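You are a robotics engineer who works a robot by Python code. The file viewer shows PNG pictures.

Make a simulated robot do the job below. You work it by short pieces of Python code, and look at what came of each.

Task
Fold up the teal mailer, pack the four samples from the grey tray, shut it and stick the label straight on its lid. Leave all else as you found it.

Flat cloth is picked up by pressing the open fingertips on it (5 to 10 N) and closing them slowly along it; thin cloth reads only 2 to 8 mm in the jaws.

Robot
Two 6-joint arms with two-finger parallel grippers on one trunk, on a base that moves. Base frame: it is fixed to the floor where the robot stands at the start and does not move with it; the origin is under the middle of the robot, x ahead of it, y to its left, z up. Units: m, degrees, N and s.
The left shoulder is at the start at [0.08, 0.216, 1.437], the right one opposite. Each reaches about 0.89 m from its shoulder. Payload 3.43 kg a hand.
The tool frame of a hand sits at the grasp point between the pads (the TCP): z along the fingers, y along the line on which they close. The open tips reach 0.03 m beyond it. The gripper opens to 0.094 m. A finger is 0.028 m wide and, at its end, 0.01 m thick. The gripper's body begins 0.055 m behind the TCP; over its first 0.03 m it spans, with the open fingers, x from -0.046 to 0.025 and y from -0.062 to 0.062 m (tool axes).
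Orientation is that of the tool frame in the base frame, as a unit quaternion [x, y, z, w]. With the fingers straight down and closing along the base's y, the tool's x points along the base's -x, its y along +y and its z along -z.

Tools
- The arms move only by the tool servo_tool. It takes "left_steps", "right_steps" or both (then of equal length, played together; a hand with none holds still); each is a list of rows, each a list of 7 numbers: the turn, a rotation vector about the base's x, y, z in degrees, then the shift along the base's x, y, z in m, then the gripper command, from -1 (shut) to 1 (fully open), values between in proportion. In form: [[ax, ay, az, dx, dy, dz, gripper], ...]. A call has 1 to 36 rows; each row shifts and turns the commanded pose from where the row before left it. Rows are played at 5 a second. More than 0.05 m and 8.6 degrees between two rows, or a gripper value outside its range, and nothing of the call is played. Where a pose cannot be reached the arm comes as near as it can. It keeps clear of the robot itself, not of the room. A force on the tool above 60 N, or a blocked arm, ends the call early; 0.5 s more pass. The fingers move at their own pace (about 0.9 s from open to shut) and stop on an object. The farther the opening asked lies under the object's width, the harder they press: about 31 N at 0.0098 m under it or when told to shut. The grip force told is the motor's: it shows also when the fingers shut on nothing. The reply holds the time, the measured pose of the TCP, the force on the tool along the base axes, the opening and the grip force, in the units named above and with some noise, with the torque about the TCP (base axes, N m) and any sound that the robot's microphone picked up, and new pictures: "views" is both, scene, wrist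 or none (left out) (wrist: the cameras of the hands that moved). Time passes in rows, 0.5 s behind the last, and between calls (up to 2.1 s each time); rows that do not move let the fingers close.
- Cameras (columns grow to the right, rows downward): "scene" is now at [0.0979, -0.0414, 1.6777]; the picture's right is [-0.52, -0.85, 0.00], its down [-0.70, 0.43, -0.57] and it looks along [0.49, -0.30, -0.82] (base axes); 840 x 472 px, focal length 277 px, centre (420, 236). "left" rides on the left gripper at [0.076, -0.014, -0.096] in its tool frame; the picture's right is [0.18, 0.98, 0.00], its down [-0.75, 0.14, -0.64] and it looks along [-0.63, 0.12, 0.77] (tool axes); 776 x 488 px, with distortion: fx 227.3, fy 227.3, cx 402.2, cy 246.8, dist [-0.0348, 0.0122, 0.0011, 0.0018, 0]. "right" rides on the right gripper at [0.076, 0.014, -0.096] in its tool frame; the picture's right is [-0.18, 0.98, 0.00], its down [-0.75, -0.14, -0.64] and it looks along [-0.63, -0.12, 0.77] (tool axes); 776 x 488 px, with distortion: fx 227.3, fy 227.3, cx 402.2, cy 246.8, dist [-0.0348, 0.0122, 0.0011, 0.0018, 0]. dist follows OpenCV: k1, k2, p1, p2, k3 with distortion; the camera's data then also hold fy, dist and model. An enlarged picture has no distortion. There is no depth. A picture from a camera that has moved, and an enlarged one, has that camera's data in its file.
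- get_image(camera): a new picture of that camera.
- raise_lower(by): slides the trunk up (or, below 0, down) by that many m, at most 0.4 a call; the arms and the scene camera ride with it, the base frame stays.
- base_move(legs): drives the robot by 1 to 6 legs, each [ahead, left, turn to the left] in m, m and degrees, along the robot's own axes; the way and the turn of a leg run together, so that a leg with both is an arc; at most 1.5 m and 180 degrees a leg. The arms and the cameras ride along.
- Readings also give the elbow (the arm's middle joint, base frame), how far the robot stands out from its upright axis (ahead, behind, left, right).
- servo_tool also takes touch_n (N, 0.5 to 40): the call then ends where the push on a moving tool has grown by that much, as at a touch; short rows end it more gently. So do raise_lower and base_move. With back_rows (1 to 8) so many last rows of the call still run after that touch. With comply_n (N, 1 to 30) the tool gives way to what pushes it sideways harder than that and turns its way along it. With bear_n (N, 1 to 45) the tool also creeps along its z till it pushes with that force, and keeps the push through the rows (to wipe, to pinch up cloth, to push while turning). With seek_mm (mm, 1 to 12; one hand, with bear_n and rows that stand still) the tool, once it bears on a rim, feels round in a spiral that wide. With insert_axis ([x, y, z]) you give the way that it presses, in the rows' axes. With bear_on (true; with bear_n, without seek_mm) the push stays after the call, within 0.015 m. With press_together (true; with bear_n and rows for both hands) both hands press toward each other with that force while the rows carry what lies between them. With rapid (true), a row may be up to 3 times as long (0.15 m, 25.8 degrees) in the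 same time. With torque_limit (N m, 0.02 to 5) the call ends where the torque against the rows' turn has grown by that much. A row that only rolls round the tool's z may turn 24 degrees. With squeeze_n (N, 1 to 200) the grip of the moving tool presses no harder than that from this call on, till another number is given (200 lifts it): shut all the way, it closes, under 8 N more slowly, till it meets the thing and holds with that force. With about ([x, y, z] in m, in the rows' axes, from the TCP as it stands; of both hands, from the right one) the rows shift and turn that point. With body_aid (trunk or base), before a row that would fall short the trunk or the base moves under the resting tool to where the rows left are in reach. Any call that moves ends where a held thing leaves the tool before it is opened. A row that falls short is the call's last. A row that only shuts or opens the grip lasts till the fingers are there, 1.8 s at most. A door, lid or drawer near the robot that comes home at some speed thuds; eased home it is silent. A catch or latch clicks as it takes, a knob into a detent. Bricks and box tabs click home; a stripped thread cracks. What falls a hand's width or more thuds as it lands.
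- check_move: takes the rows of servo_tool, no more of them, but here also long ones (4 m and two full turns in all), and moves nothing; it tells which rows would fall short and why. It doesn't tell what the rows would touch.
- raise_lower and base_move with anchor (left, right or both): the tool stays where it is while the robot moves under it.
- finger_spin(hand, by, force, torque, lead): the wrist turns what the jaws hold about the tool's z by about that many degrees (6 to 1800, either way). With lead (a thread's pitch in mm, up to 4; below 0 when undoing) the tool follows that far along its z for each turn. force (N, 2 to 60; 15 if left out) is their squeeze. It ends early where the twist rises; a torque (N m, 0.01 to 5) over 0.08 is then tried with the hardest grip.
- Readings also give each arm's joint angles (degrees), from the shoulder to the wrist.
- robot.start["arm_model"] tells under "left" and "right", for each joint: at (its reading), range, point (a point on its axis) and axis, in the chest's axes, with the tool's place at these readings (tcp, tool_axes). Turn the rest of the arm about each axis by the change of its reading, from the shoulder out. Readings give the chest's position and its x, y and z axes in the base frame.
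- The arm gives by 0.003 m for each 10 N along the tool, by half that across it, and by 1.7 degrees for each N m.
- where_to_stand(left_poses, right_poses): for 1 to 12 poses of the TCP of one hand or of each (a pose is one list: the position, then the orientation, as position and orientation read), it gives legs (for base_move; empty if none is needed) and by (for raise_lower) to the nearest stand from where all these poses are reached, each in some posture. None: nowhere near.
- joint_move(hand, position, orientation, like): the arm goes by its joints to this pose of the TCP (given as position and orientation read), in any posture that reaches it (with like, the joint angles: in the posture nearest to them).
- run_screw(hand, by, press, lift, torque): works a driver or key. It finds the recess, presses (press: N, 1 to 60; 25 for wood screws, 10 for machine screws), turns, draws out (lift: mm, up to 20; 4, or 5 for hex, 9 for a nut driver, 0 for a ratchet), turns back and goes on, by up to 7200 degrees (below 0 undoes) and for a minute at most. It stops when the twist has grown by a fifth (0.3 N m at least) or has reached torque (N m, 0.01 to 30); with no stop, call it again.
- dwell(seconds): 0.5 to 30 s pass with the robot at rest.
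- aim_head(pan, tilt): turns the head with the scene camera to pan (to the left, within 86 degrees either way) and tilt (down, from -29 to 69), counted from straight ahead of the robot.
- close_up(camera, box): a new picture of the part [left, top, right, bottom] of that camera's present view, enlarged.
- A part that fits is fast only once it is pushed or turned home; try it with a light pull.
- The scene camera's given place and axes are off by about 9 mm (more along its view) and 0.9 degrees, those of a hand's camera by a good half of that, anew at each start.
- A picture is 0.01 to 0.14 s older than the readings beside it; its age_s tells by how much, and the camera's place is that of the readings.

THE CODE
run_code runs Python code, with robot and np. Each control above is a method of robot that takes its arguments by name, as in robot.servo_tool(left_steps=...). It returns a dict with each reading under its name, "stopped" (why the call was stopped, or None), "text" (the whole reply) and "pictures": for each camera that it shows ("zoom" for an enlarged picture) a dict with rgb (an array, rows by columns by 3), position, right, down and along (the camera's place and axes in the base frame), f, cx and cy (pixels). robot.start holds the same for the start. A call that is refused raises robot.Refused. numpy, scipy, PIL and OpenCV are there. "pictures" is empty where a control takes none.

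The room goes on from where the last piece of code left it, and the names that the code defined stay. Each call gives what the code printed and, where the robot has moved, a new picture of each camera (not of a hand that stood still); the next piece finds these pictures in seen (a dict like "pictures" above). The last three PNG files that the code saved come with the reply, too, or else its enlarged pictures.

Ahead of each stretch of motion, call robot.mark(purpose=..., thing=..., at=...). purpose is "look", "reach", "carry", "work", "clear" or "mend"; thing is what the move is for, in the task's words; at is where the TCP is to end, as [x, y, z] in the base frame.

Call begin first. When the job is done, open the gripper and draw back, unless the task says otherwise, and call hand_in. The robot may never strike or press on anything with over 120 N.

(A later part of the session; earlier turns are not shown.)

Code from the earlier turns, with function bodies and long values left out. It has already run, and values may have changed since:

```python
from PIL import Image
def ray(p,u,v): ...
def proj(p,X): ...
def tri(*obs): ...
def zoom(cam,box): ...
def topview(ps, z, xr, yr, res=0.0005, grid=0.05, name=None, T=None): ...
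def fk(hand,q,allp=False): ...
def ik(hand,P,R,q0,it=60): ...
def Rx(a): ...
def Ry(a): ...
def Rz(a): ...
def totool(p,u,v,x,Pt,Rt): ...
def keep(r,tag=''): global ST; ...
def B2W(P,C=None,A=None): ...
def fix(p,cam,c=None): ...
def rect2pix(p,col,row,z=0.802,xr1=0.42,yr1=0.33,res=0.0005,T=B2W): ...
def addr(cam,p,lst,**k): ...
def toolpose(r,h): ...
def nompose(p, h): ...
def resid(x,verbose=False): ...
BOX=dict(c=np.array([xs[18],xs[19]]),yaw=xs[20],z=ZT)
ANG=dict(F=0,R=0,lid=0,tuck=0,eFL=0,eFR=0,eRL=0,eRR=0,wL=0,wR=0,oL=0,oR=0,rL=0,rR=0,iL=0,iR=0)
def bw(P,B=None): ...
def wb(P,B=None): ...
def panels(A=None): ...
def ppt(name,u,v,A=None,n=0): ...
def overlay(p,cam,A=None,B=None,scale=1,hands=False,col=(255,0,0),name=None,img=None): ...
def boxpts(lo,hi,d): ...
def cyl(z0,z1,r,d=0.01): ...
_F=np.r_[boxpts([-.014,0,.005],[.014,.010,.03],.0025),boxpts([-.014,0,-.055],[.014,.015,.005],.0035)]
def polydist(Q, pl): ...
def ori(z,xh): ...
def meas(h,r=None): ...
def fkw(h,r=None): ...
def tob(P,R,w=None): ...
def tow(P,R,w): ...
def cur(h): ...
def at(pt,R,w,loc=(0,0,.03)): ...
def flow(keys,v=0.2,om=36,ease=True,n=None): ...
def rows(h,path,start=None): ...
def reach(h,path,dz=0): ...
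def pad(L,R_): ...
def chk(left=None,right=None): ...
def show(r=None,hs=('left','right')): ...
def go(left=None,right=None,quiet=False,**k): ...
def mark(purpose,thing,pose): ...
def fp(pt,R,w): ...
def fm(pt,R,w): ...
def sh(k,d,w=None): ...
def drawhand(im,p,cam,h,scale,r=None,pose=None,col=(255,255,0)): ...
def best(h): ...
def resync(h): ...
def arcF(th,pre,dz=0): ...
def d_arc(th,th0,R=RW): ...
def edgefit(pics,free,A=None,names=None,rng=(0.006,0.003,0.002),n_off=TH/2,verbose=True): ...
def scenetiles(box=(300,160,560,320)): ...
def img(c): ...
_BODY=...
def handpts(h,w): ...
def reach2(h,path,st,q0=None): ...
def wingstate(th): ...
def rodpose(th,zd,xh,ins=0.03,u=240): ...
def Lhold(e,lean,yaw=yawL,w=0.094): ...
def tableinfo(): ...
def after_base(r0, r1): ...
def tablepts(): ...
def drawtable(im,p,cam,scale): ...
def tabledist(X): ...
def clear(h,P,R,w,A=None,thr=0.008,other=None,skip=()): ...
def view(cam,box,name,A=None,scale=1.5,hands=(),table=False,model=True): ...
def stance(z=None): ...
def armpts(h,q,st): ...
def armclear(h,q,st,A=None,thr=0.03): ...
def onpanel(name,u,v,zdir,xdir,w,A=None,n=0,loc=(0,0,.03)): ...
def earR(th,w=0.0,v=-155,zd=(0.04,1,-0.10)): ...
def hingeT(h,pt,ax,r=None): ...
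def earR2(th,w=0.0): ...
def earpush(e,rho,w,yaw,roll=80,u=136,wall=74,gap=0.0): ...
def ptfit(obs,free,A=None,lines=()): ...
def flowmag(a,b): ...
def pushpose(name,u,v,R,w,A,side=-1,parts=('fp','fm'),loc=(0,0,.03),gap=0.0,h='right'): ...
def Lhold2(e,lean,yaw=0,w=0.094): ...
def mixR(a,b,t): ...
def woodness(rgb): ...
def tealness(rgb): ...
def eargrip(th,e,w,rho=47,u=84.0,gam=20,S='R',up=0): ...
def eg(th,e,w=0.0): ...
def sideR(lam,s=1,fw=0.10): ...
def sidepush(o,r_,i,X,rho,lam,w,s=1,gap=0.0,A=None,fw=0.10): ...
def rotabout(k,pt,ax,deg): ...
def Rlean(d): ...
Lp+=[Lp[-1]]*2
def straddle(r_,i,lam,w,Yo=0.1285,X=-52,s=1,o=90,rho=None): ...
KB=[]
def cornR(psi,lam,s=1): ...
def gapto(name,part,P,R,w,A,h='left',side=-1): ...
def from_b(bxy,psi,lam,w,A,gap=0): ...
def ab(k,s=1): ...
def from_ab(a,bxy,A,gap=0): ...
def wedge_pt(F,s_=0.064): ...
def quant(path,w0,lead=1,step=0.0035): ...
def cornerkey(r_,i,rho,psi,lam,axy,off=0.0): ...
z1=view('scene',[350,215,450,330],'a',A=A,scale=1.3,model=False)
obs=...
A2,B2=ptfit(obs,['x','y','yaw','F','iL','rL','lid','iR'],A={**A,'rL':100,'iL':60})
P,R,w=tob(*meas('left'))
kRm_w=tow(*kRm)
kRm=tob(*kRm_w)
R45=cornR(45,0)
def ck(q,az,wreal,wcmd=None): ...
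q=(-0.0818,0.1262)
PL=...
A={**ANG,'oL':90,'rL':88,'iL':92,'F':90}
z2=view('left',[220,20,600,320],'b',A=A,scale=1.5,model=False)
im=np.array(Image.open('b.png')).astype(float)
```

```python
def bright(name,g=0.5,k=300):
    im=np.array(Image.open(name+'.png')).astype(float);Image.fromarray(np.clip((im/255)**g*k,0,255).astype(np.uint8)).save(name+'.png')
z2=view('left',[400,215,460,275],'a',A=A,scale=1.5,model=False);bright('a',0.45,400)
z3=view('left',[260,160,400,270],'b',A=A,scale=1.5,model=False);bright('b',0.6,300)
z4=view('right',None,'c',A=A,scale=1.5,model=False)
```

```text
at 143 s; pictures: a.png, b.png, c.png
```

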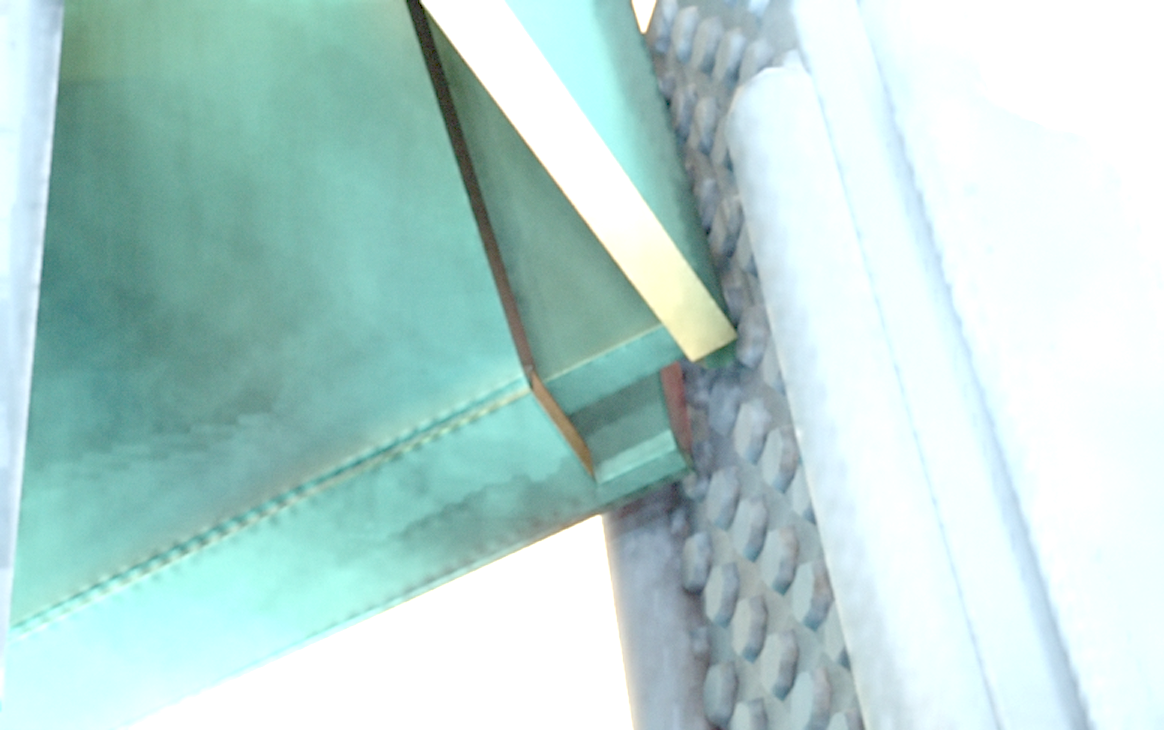

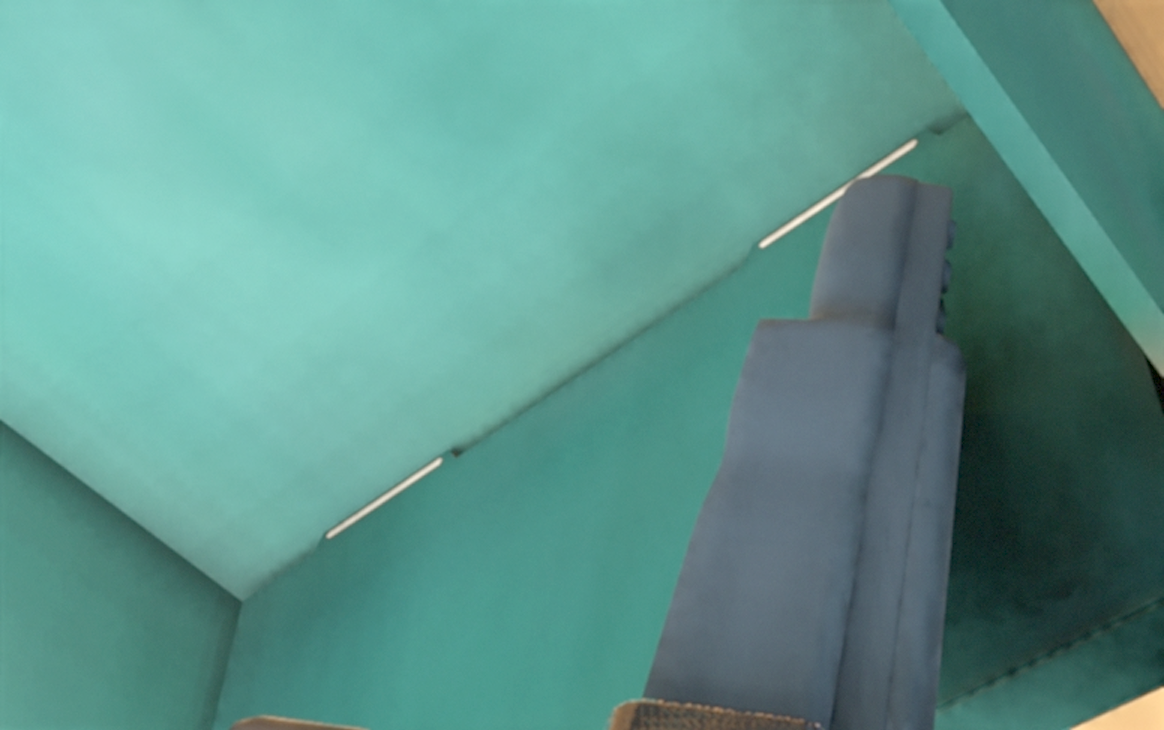

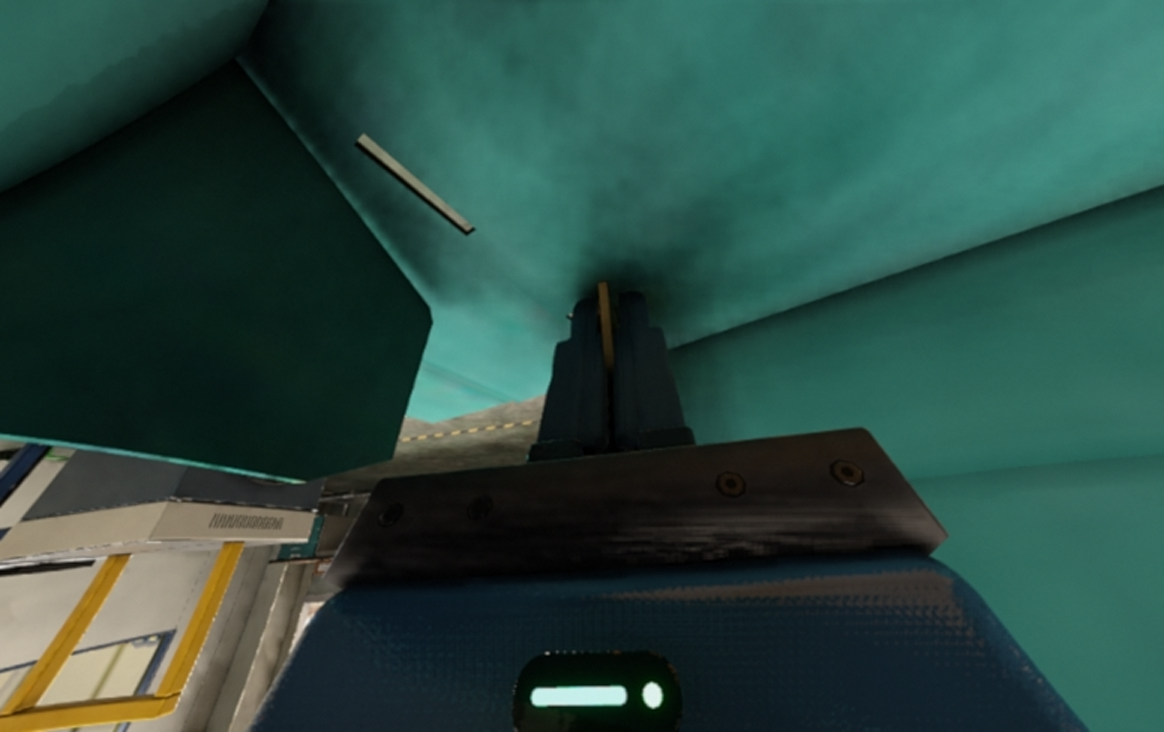

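```python
def bray(z,c,r_):
    o,d=ray(fix(z,z['cam']),(c+.5)/z['scale']-.5,(r_+.5)/z['scale']-.5);return wb(o),Rz(BOX['yaw']).T@d
def onplane(z,c,r_,ax,val):
    o,d=bray(z,c,r_);return (o+d*(val-o[ax])/d[ax])*1e3
for n,c,r_,X in [('rim outer top',597,480,-.0778),('rim inner top',528,385,-.0778),('inner top face',520,365,-.0778),('inner wall lower',410,5,-.077),('outer wall top out',693,468,-.082),('outer top in',675,435,-.082),('ear top in',545,385,-.077),('F top in',693,360,-.0858),('F top out',735,338,-.0882)]:
    print(n,np.round(onplane(z2,c,r_,0,X),1))
for c,r_ in [(916,143),(760,246),(441,461),(327,537),(243,598)]:
    print(np.round(onplane(z3,c,r_,2,0.0024),1),np.round(onplane(z3,c,r_,2,0.006),1))
print(bray(z3,500,300)[0])
P,R,w=tob(*meas('left'));print(ab((P,R,w)),P+R@np.array([-.014,-w/2,.03]),P+R@np.array([.014,-w/2,.03]))
```

```text
rim outer top [-77.8 125.5  84.2]
rim inner top [-77.8 119.5  83.4]
inner top face [-77.8 118.9  82.6]
inner wall lower [-77.  112.2  60.4]
outer wall top out [-82.  126.7  84.9]
outer top in [-82.  125.3  84. ]
ear top in [-77.  122.8  79.5]
F top in [-85.8 119.3  87.2]
F top out [-88.2 118.3  88.4]
[-52.6  99.    2.4] [-53.9  97.9   6. ]
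[-26.9  98.5   2.4] [-28.7  97.4   6. ]
[35.4 97.7  2.4] [32.3 96.7  6. ]
[61.2 97.3  2.4] [57.7 96.3  6. ]
[82.7 97.6  2.4] [78.7 96.6  6. ]
[-0.1141  0.048   0.1787]
(array([-0.0825,  0.1249,  0.0462]), array([-0.0582,  0.0996,  0.0468])) [-0.0481  0.1093  0.0468] [-0.0683  0.0899  0.0469]
at 143 s; pictures: none, as the robot has not moved
```

```python
q=(-0.0812,0.1262)
PL=[ck(q,0.047,0.036,0.046),ck(q,0.047,0.044,0.050),ck(q,0.043,0.050,0.054),ck(q,0.034,0.053,0.054),ck(q,0.024,0.054),ck(q,0.016,0.054),ck(q,0.013,0.054,0.050),
    ck(q,0.0135,0.050,0.045),ck(q,0.0145,0.046,0.040),ck(q,0.0155,0.041,0.034),ck(q,0.0165,0.036,0.028),ck(q,0.017,0.031,0.022),ck(q,0.0175,0.028,0.016),ck(q,0.0175,0.028,0.016),ck(q,0.0175,0.028,0.016)]
print(reach('left',PL), clear('left',*PL[6],A={**ANG,'F':90},thr=0.005,other=cur('right')))
mark('work','left inner wall of the mailer',PL[-1])
r=go(PL)
A={**ANG,'oL':90,'rL':88,'iL':92,'F':90}
z2=view('left',[220,20,600,320],'b',A=A,scale=1.5,model=False);bright('b',0.6,290)
z3=view('left',[220,20,600,320],'c',A=A,scale=1.5,model=True)
```

```text
{'bad': [], 'lo': array([ -20.,   -5.,  104.,    0., -107.,   72.]), 'hi': array([ -19.,   -3.,  111.,    0., -100.,   73.]), 'step': np.float64(2.0)} {'fp-F': -0.8, 'fp-eFL': -0.9, 'fp-oL': -0.9, 'fp-rL': 0.5, 'fp-iL': 3.8, 'fm-iL': -1.2}
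left tcp [-73.7 118.2  45.6] tip [-73.8 118.3  15.6] err [-3.9  1.9 -1.9] [0.2 0.1 0.1] w 0.0231 fg 18.5 F [-5.2  4.4 -1.8] M [-0.03 -0.08 -0.33]
right tcp [ 25.6 -99.4  35.3] tip [  36.5 -104.     7.8] err [2.  0.5 6.2] [-0.2 -0.3 -0.4] w 0.0063 fg 31.1 F [ 2.2 -3.8 17.9] M [ 0.1   0.17 -0.24]
t 146.2 chest z 1.3901 stopped: None ["left joints allow a turn about the tool's z of: [240.0, -100.0]", 'stops so far: 1, the hardest at 82 N']
at 146 s; pictures: scene, left, b.png, c.png
```

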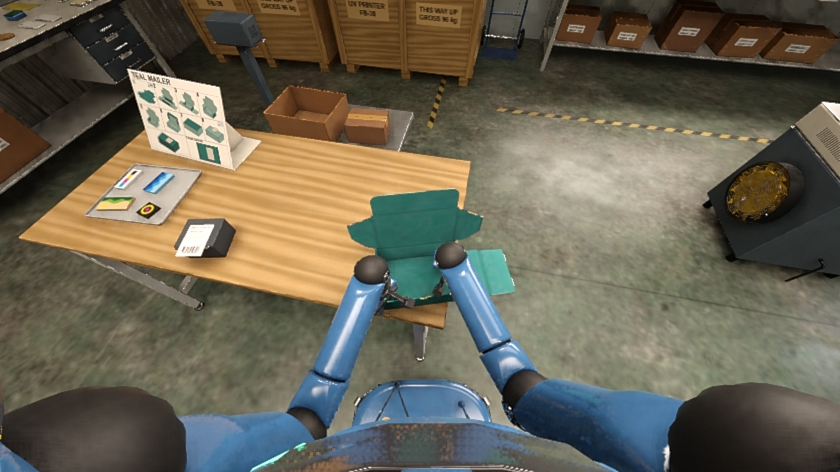

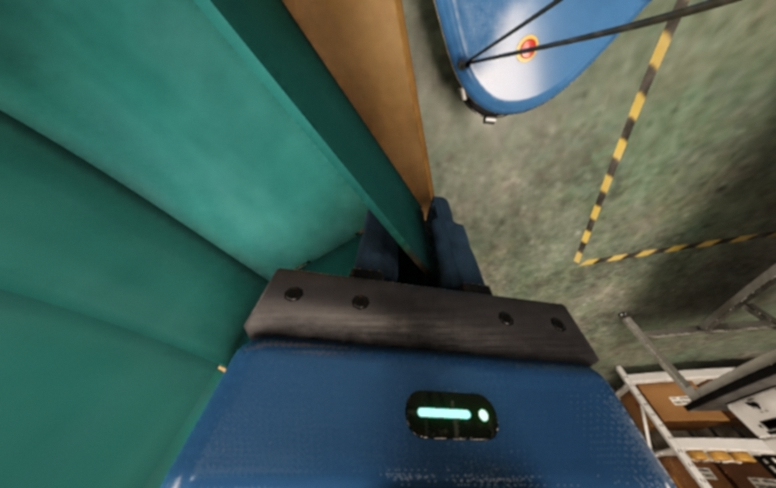

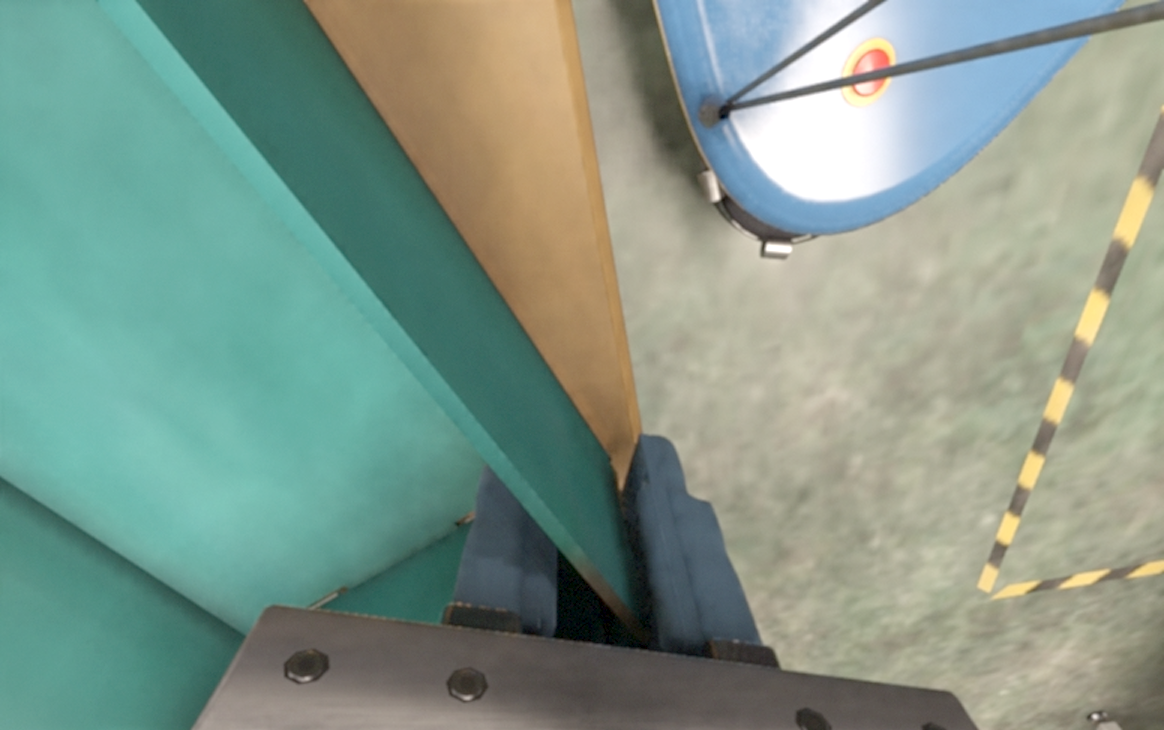

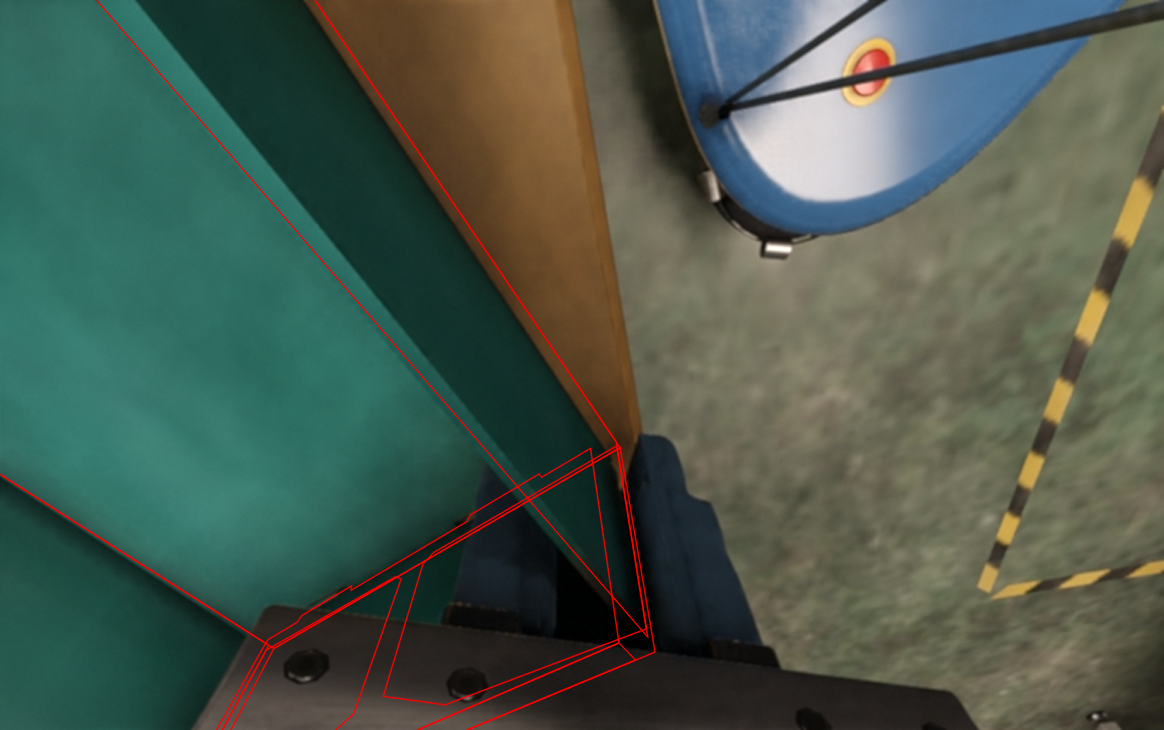

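```python
print([k for k in r.keys() if k not in ('pictures','text')]); print([l for l in r['text'].split('\n') if 'sound' in l or 'click' in l or 'hear' in l])
z3=view('left',[280,215,380,285],'b',A=A,scale=1.5,model=False);bright('b',0.6,300)
```

```text
['stopped', 'time_s', 'left_position', 'left_orientation', 'left_ft_force', 'left_mean force', 'left_moment', 'left_gripper_width', 'left_finger_force', 'left_joint angles', 'left_elbow', 'right_position', 'right_orientation', 'right_ft_force', 'right_mean force', 'right_moment', 'right_gripper_width', 'right_finger_force', 'right_joint angles', 'right_elbow', "left joints allow a turn about the tool's z of", 'trunk travel left (down, up)', 'robot x, y, heading', 'stands out', 'chest position', 'chest axes', 'head pan, tilt', 'stops so far']
[]
at 146 s; pictures: b.png
```

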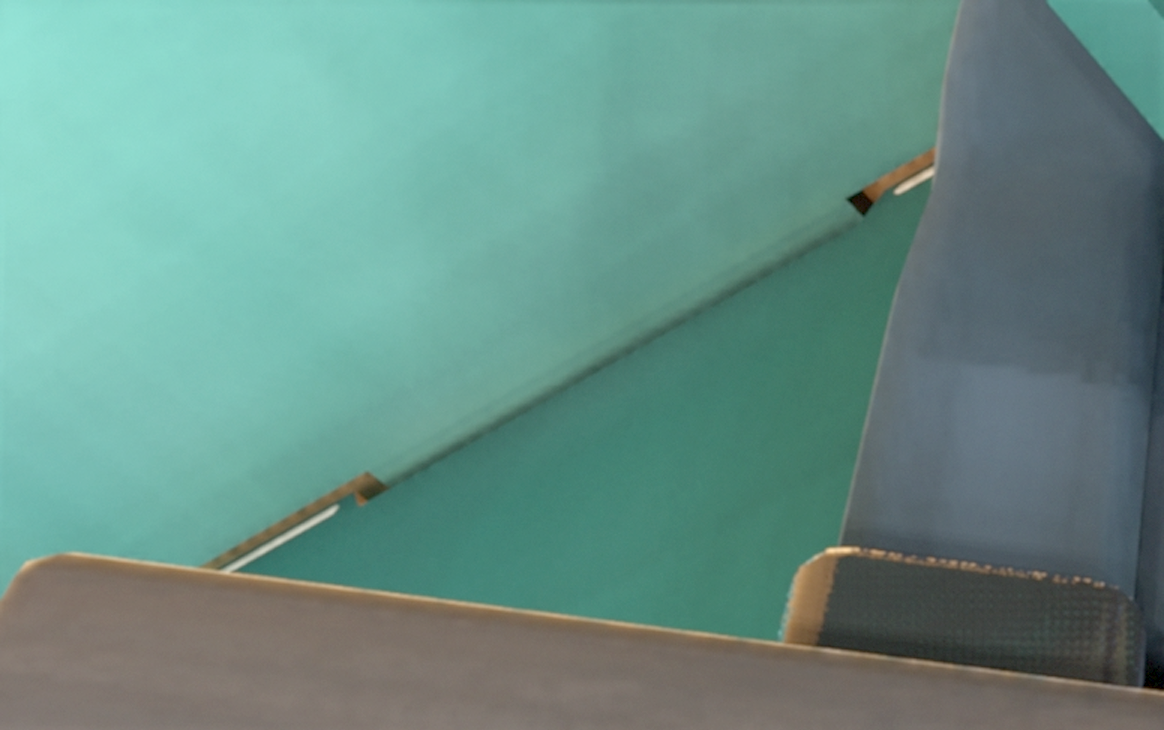

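```python
k0=cur('left')
PL=[sh(k0,[-0.001,0.001,-0.002]),sh(k0,[-0.002,0.0015,-0.005]),sh(k0,[-0.002,0.0015,-0.008]),sh(k0,[-0.002,0.0015,-0.011]),sh(k0,[-0.002,0.0015,-0.012])]
mark('work','left inner wall of the mailer',PL[-1])
r=go(PL)
z3=view('left',[280,215,380,285],'b',A=A,scale=1.5,model=False);bright('b',0.6,300)
```

```text
left tcp [-72.7 118.1  41.8] tip [-72.5 118.2  11.8] err [-0.9  0.3  6.3] [ 0.2 -0.4  0.1] w 0.023 fg 18.3 F [-5.9  3.5 20.6] M [ 0.08 -0.15 -0.26]
right tcp [ 25.6 -99.4  35.2] tip [  36.5 -104.     7.7] err [2.  0.5 6.1] [-0.2 -0.3 -0.4] w 0.0063 fg 31.1 F [ 5.3 -3.6 16.3] M [ 0.01  0.21 -0.28]
t 147.4 chest z 1.3906 stopped: None ["left joints allow a turn about the tool's z of: [240.0, -100.0]", 'heard: click, click', 'stops so far: 1, the hardest at 82 N']
at 147 s; pictures: scene, b.png
```

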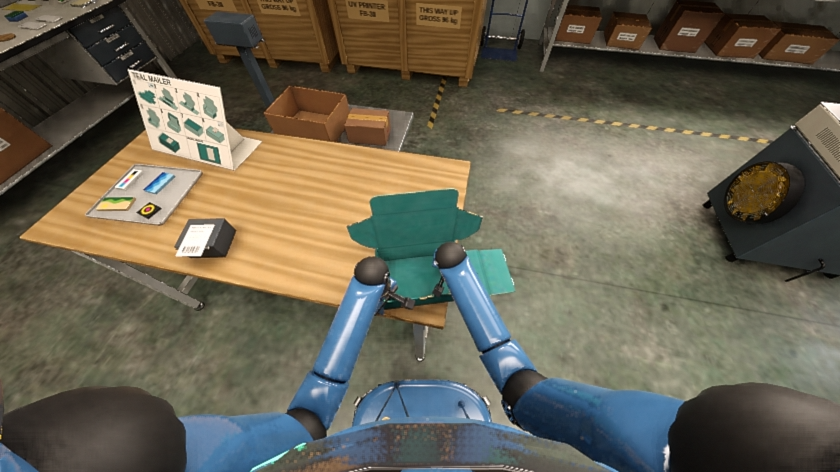

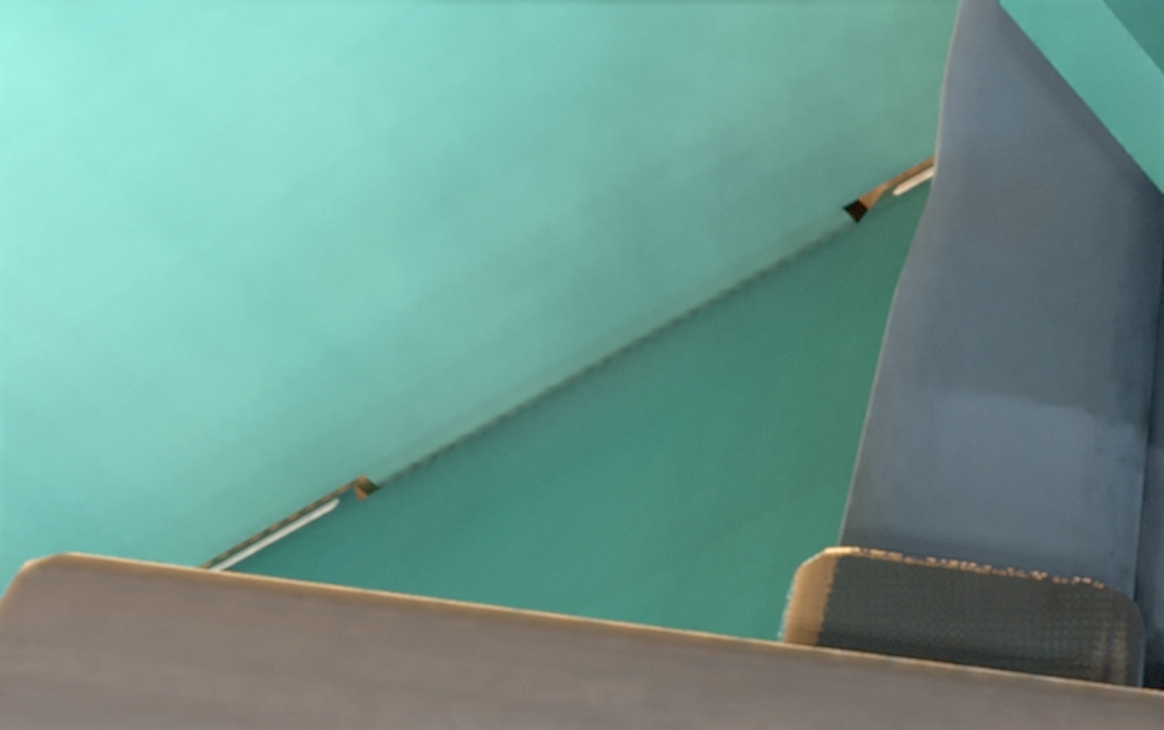

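```python
for k in Lp[:15]: print(np.round(k[1][:,2],2),np.round(k[1][:,0],2),np.round((k[0]+k[1][:,2]*.03)*1e3))
print(np.round(_BODY.min(0),3),np.round(_BODY.max(0),3))
for z in np.unique(np.round(_BODY[:,2],3))[::4]:
    m=np.abs(_BODY[:,2]-z)<0.0006;print(z,np.round(_BODY[m].min(0)[:2],3),np.round(_BODY[m].max(0)[:2],3))
for z in np.unique(np.round(_F[:,2],3))[::3]:
    m=np.abs(_F[:,2]-z)<0.0006;print(z,np.round(_F[m].min(0)[:2],4),np.round(_F[m].max(0)[:2],4))
```

```text
[ 0.08 -0.82 -0.57] [-1.   -0.06 -0.06] [-55. 295. -35.]
[ 0.1  -0.82 -0.57] [-1.   -0.08 -0.06] [-52. 285. -35.]
[ 0.1  -0.82 -0.57] [-1.   -0.08 -0.06] [-52. 276. -35.]
[ 0.1  -0.82 -0.57] [-1.   -0.08 -0.06] [-52. 272. -34.]
[ 0.1  -0.82 -0.57] [-1.   -0.08 -0.06] [-52. 274.  -9.]
[ 0.1  -0.82 -0.57] [-1.   -0.08 -0.06] [-52. 272.  15.]
[ 0.1  -0.82 -0.57] [-1.   -0.08 -0.06] [-52. 262.  45.]
[ 0.1  -0.81 -0.58] [-1.   -0.08 -0.06] [-52. 249.  68.]
[ 0.1  -0.78 -0.61] [-1.   -0.08 -0.06] [-52. 235.  88.]
[ 0.1  -0.76 -0.64] [-1.   -0.08 -0.06] [-52. 217. 104.]
[ 0.1  -0.73 -0.68] [-1.   -0.07 -0.07] [-52. 200. 113.]
[ 0.1  -0.69 -0.72] [-1.   -0.07 -0.07] [-52. 183. 117.]
[ 0.1  -0.65 -0.75] [-1.   -0.07 -0.08] [-52. 168. 118.]
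[ 0.1  -0.63 -0.77] [-1.   -0.06 -0.08] [-52. 156. 118.]
[ 0.1  -0.61 -0.78] [-1.   -0.06 -0.08] [-52. 147. 118.]
[-0.05  -0.062 -0.25 ] [ 0.05   0.062 -0.055]
-0.25 [-0.05 -0.05] [0.05 0.05]
-0.21 [-0.05 -0.05] [0.05 0.05]
-0.17 [-0.05 -0.05] [0.05 0.05]
-0.13 [-0.042 -0.042] [0.042 0.042]
-0.103 [-0.025 -0.052] [0.025 0.052]
-0.085 [-0.047 -0.062] [0.025 0.062]
-0.075 [-0.047 -0.021] [-0.02   0.021]
-0.065 [-0.047 -0.021] [-0.02   0.021]
-0.055 [-0.047 -0.062] [0.025 0.062]
-0.055 [-0.014  0.   ] [0.014 0.015]
-0.045 [-0.014  0.   ] [0.014 0.015]
-0.035 [-0.014  0.   ] [0.014 0.015]
-0.025 [-0.014  0.   ] [0.014 0.015]
-0.015 [-0.014  0.   ] [0.014 0.015]
-0.005 [-0.014  0.   ] [0.014 0.015]
0.005 [-0.014  0.   ] [0.014 0.015]
0.012 [-0.014  0.   ] [0.014 0.01 ]
0.02 [-0.014  0.   ] [0.014 0.01 ]
0.027 [-0.014  0.   ] [0.014 0.01 ]
at 147 s; pictures: none, as the robot has not moved
```

```python
ANG.update({'oL':90,'rL':90,'iL':90,'F':84,'R':84,'eFL':90,'eRL':90,'eFR':65,'eRR':65,'iR':-1.5,'lid':-2})
def R2f(lean): 
    l=np.radians(lean);return ori((0,np.sin(l),-np.cos(l)),(0,np.cos(l),np.sin(l)))
def Lgate(lam,w,Yh=-0.022,X=0.0,dz=0.0,fw=0.0):
    R=sideR(lam,1,fw);return at([X,Yh,0.0024+dz],R,w,(0,w/2+0.010,.03))
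def push2(Y,Z=0.035,lean=55,w=0.07): return at([0,Y,Z],R2f(lean),w,(0.014,0,.03))
def mir(k):
    M=np.diag([1,-1,1.]);return (M@k[0],M@k[1]@M,k[2])
Ain={**ANG,'eFR':125,'eRR':125}
for Y in (-0.150,-0.12,-0.10,-0.095,-0.09):
    k=push2(Y)
    es=[e for e in range(60,136) if min(gapto('eFR',p,*k,{**ANG,'eFR':e},h='right') for p in ('fp','fm'))>=0]
    print(Y,es[0] if es else None,clear('right',*k,A=Ain,thr=0.01,other=Lgate(14,0.086)))
print(stance())
tests=[push2(-0.16),push2(-0.092)]+[mir(k) for k in (Lp[0],Lp[3],Lp[6],Lp[10],Lp[14])]+[mir(KB[2]),mir(KB[5]),at([-0.0,-0.11,0.012],sideR(0,-1),0.04)]
c=stance()
for st in (c,(c[0],c[1],1.30,c[3]),(c[0],c[1]-0.15,1.39,c[3]),(c[0],c[1]-0.15,1.30,c[3]),(c[0],c[1]-0.25,1.35,c[3])):
    es,qs=reach2('right',tests,st);print(np.round(st,3),es);print('  ',qs)
    es,qs=reach2('left',[Lgate(14,0.0),Lgate(14,0.086),Lgate(45,0)],st);print('  L',es,qs)
```

```text
-0.15 63 {'fp-oR': 9.8, 'fm-oR': 9.8}
-0.12 96 {'fp-oR': 9.7, 'fm-oR': 9.7, 'hands': 21}
-0.1 121 {'fp-base': 9.7, 'fp-eRR': 3.3, 'fm-base': 9.7, 'fm-eFR': 3.3, 'hands': 21}
-0.095 126 {'fp-base': 9.7, 'fp-eRR': -0.8, 'fm-base': 9.7, 'fm-eFR': -0.8, 'hands': 21}
-0.09 131 {'fp-base': 9.7, 'fp-eRR': -1.2, 'fm-base': 9.7, 'fm-eFR': -1.2, 'hands': 21}
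(np.float64(-0.4685446325212241), np.float64(0.06115778943275462), 1.3906, np.float64(-8.394350204433525))
[-0.469  0.061  1.391 -8.394] [0, 0, 0, 0, 0, 5, 0, 0, 0, 0]
   [[17, 21, 56, 49, -102, 65], [9, 16, 64, 52, -98, 72], [35, 34, 20, 41, -94, -53], [33, 27, 35, 43, -98, -46], [32, 17, 66, 48, -112, -30], [23, 8, 95, 49, -115, -11], [12, 3, 106, 41, -112, -3], [4, 0, 106, 37, -105, 0], [-10, -1, 110, 14, -102, 6], [-16, 7, 91, -1, -93, 8]]
  L [0, 0, 0] [[-25, 12, 83, 12, -87, 34], [-30, 16, 79, 11, -86, 38], [-11, 4, 82, 44, -74, 11]]
[-0.469  0.061  1.3   -8.394] [0, 0, 1, 0, 50, 70, 57, 16, 22, 0]
   [[17, 18, 78, 54, -114, 80], [9, 13, 84, 55, -108, 86], [35, 21, 62, 46, -115, -33], [33, 18, 67, 48, -114, -29], [32, 16, 85, 55, -115, -15], [23, 11, 108, 56, -115, 3], [12, 8, 118, 47, -115, 10], [4, 5, 118, 41, -115, 11], [-10, 5, 121, 16, -115, 11], [-16, 10, 105, -1, -109, 7]]
  L [0, 0, 0] [[-25, 13, 97, 12, -103, 37], [-30, 17, 93, 11, -102, 41], [-11, 4, 99, 42, -86, 23]]
[-0.469 -0.089  1.39  -8.394] [0, 0, 0, 0, 0, 0, 0, 0, 0, 0]
   [[-2, 13, 68, 55, -90, 79], [-11, 12, 69, 56, -83, 84], [18, 10, 61, 50, -95, -32], [15, 8, 63, 52, -92, -28], [14, 3, 84, 54, -101, -15], [1, 0, 105, 48, -101, 5], [-12, 0, 110, 38, -98, 15], [-21, 0, 106, 32, -91, 20], [-33, 5, 103, 10, -97, 28], [-36, 15, 82, -3, -91, 27]]
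  L [0, 0, 0] [[-5, 2, 95, 14, -94, 15], [-11, 4, 95, 13, -94, 21], [12, 1, 86, 45, -91, -5]]
[-0.469 -0.089  1.3   -8.394] [0, 0, 0, 0, 0, 0, 0, 0, 0, 0]
   [[-2, 11, 87, 56, -100, 93], [-11, 10, 88, 55, -92, 98], [18, 5, 84, 53, -106, -17], [15, 4, 86, 54, -103, -14], [14, 3, 101, 58, -110, -1], [1, 4, 118, 52, -112, 18], [-12, 5, 121, 40, -111, 26], [-21, 5, 118, 34, -105, 28], [-33, 10, 115, 11, -113, 31], [-36, 16, 95, -3, -107, 26]]
  L [0, 0, 0] [[-5, 4, 109, 14, -109, 19], [-11, 6, 108, 14, -109, 25], [12, 1, 103, 46, -102, 7]]
[-0.469 -0.189  1.35  -8.394] [0, 0, 0, 0, 0, 0, 0, 0, 0, 0]
   [[-16, 11, 78, 55, -83, 93], [-24, 14, 74, 54, -76, 98], [3, 2, 79, 55, -90, -15], [0, 1, 80, 55, -86, -12], [-2, -1, 97, 55, -93, 1], [-15, 0, 112, 45, -95, 21], [-28, 5, 112, 33, -95, 31], [-35, 7, 106, 28, -90, 34], [-45, 14, 99, 8, -100, 40], [-46, 24, 75, -3, -94, 37]]
  L [0, 0, 0] [[10, 1, 104, 14, -105, 2], [4, 1, 105, 14, -105, 9], [28, 4, 90, 44, -106, -11]]
at 147 s; pictures: none, as the robot has not moved
```

```python
kr=cur('right');kl=cur('left')
kr_free=sh(kr,[0.002,0,0.006],0.016)
def twistZ(k,deg): return (k[0],Rz(deg)@k[1],k[2])
r1=sh(twistZ(kr,10),[0.002,-0.012,0.030],0.026)
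r2=sh(twistZ(kr,12),[-0.004,-0.034,0.092],0.034)
kp=push2(-0.172,0.037)
r3=at([0.0,-0.172,0.092],mixR(r2[1],kp[1],0.5),0.06)
RP=flow([kr,kr_free,r1,r2,r3,kp],v=0.16,om=40)
l1=sh(kl,[0,0,0.007],0.036); l2=sh(kl,[0,0,0.022],0.046); l3=sh(kl,[0.004,-0.004,0.092],0.044)
g=Lgate(14,0.0,dz=0.010)
l4=at([-0.025,0.035,0.085],mixR(kl[1],g[1],0.7),0.01)
LP=[kl]*5+flow([kl,l1,l2,l3,l4,g],v=0.16,om=40)+[Lgate(14,0.0,dz=0.001),Lgate(14,0.0,dz=-0.005)]
LP,RP=pad(LP,RP)
for i,(a,b) in enumerate(zip(LP,RP)):
    print(i,np.round((a[0]+a[1][:,2]*.03)*1e3),round(a[2],3),clear('left',*a,thr=0.004,other=b),'|',np.round((b[0]+b[1][:,2]*.03)*1e3),round(b[2],3),clear('right',*b,thr=0.004))
chk(LP,RP)
```

```text
0 [-72. 118.   5.] 0.016 {'fp-base': 3.1, 'fp-F': -1.2, 'fp-eFL': -0.9, 'fp-oL': -1.2, 'fp-rL': -1.0, 'fp-iL': 2.4, 'fm-base': 3.1, 'fm-eFL': -0.4, 'fm-oL': 2.0, 'fm-rL': -1.0, 'fm-iL': -1.1} | [  36. -104.    4.] 0.009 {'fp-table': -1.8, 'fp-base': -1.0, 'fm-table': -1.8, 'fm-base': -1.0, 'body-eFR': 3.6, 'cam-F': -1.2}
1 [-72. 118.   5.] 0.016 {'fp-base': 3.1, 'fp-F': -1.2, 'fp-eFL': -0.9, 'fp-oL': -1.2, 'fp-rL': -1.0, 'fp-iL': 2.4, 'fm-base': 3.1, 'fm-eFL': -0.4, 'fm-oL': 2.0, 'fm-rL': -1.0, 'fm-iL': -1.1} | [  37. -106.   14.] 0.021 {'cam-F': 2.6}
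2 [-72. 118.   5.] 0.016 {'fp-base': 3.1, 'fp-F': -1.2, 'fp-eFL': -0.9, 'fp-oL': -1.2, 'fp-rL': -1.0, 'fp-iL': 2.4, 'fm-base': 3.1, 'fm-eFL': -0.4, 'fm-oL': 2.0, 'fm-rL': -1.0, 'fm-iL': -1.1} | [  37. -115.   34.] 0.026 {'fm-eRR': -0.1}
3 [-72. 118.   5.] 0.016 {'fp-base': 3.1, 'fp-F': -1.2, 'fp-eFL': -0.9, 'fp-oL': -1.2, 'fp-rL': -1.0, 'fp-iL': 2.4, 'fm-base': 3.1, 'fm-eFL': -0.4, 'fm-oL': 2.0, 'fm-rL': -1.0, 'fm-iL': -1.1} | [  35. -125.   66.] 0.03 {'fm-eRR': -1.2}
4 [-72. 118.   5.] 0.016 {'fp-base': 3.1, 'fp-F': -1.2, 'fp-eFL': -0.9, 'fp-oL': -1.2, 'fp-rL': -1.0, 'fp-iL': 2.4, 'fm-base': 3.1, 'fm-eFL': -0.4, 'fm-oL': 2.0, 'fm-rL': -1.0, 'fm-iL': -1.1} | [  32. -134.   92.] 0.033 {}
5 [-72. 118.   7.] 0.024 {'fp-F': -1.1, 'fp-eFL': -0.9, 'fp-oL': -0.0, 'fp-rL': 2.8, 'fm-eFL': 2.5, 'fm-rL': 0.4, 'fm-iL': -0.9} | [  28. -141.   93.] 0.037 {}
6 [-72. 118.  21.] 0.044 {} | [  23. -147.   92.] 0.04 {}
7 [-71. 117.  56.] 0.046 {} | [  17. -153.   92.] 0.044 {}
8 [-69. 115.  90.] 0.045 {} | [  12. -158.   91.] 0.048 {}
9 [-66. 111.  97.] 0.043 {} | [   8. -163.   91.] 0.052 {}
10 [-58.  98.  96.] 0.036 {} | [   4. -167.   91.] 0.055 {}
11 [-47.  79.  94.] 0.027 {} | [   1. -170.   92.] 0.058 {}
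12 [-36.  57.  90.] 0.017 {} | [  -0. -172.   92.] 0.06 {}
13 [-26.  36.  85.] 0.01 {} | [  -1. -174.   90.] 0.062 {}
14 [-18.  18.  75.] 0.006 {} | [  -1. -176.   85.] 0.064 {}
15 [-10.  -2.  54.] 0.003 {} | [  -2. -177.   78.] 0.066 {}
16 [ -3. -22.  28.] 0.001 {} | [  -2. -178.   68.] 0.067 {}
17 [  0. -32.  15.] 0.0 {} | [  -2. -179.   57.] 0.068 {}
18 [  0. -32.   6.] 0.0 {'fp-table': 3.4, 'fp-base': 1.0, 'fm-base': 3.4} | [  -1. -180.   45.] 0.069 {}
19 [  0. -32.  -0.] 0.0 {'fp-table': -2.6, 'fp-base': -1.0, 'fm-table': -0.2, 'fm-base': -1.0} | [  -0. -180.   32.] 0.07 {}
20 [  0. -32.  -0.] 0.0 {'fp-table': -2.6, 'fp-base': -1.0, 'fm-table': -0.2, 'fm-base': -1.0} | [   0. -180.   26.] 0.07 {}
L 21 {'bad': [(9, 1.1)], 'lo': array([ -25.,   -6.,   82.,    0., -115.,   34.]), 'hi': array([-19.,  12., 118.,  12., -86.,  72.]), 'step': np.float64(8.0)}
R 21 {'bad': [], 'lo': array([ -22.,    3.,   56.,  -14., -112.,   17.]), 'hi': array([ 18.,  21., 108.,  49., -76.,  64.]), 'step': np.float64(10.0)}
every row is in reach
at 147 s; pictures: scene
```

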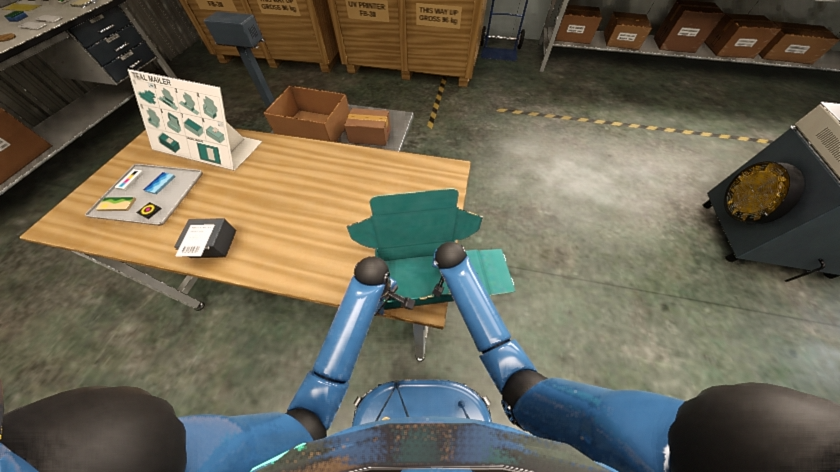

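```python
RP=[sh(kr,[0.001,0,0.003],0.022),sh(kr,[0.002,0,0.006],0.022)]+flow([sh(kr,[0.002,0,0.006],0.022),r1,r2,r3,kp],v=0.15,om=40)
LP=[kl]*4+[sh(kl,[0,0,0.004],0.046),sh(kl,[0,0,0.007],0.046),sh(kl,[0,0,0.010],0.046)]+flow([sh(kl,[0,0,0.010],0.046),l3,l4,g],v=0.16,om=40)+[Lgate(14,0.0,dz=0.003),Lgate(14,0.0,dz=-0.002),Lgate(14,0.0,dz=-0.005)]
LP,RP=pad(LP,RP)
print(len(LP),[ (i,c) for i,(a,b) in enumerate(zip(LP,RP)) for c in [clear('left',*a,thr=0.003,other=b)] if c and i>6])
mark('reach','right ears of the mailer',RP[-1])
r=go(LP,RP)
z1=view('scene',[350,200,500,330],'a',scale=1.3,model=True)
z2=view('left',None,'b',scale=1.5,model=True)
z3=view('right',None,'c',scale=1.5,model=True)
```

```text
22 [(20, {'fp-table': 0.4, 'fp-base': -1.0, 'fm-table': 2.8, 'fm-base': 0.4}), (21, {'fp-table': -2.6, 'fp-base': -1.0, 'fm-table': -0.2, 'fm-base': -1.0})]
left tcp [ -1.  -26.4  33.3] tip [ -0.8 -33.5   4.2] err [-1.  -1.9  4.4] [ 0.2 -0.3  0.6] w 0.0001 fg 24.4 F [-0.5  1.9 10.3] M [0.08 0.04 0.02]
right tcp [  -0.2 -205.4   41.3] tip [  -0.1 -180.8   24.1] err [-0.2 -0.8 -1.4] [-0. -0. -0.] w 0.0697 fg 0.1 F [ 0.1 -1.1 -0.1] M [-0.02  0.02  0.  ]
t 152.9 chest z 1.3919 stopped: None ["left joints allow a turn about the tool's z of: [200.0, -130.0]", "right joints allow a turn about the tool's z of: [100.0, -230.0]", 'stops so far: 1, the hardest at 82 N']
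at 153 s; pictures: scene, right, left, a.png, b.png, c.png
```

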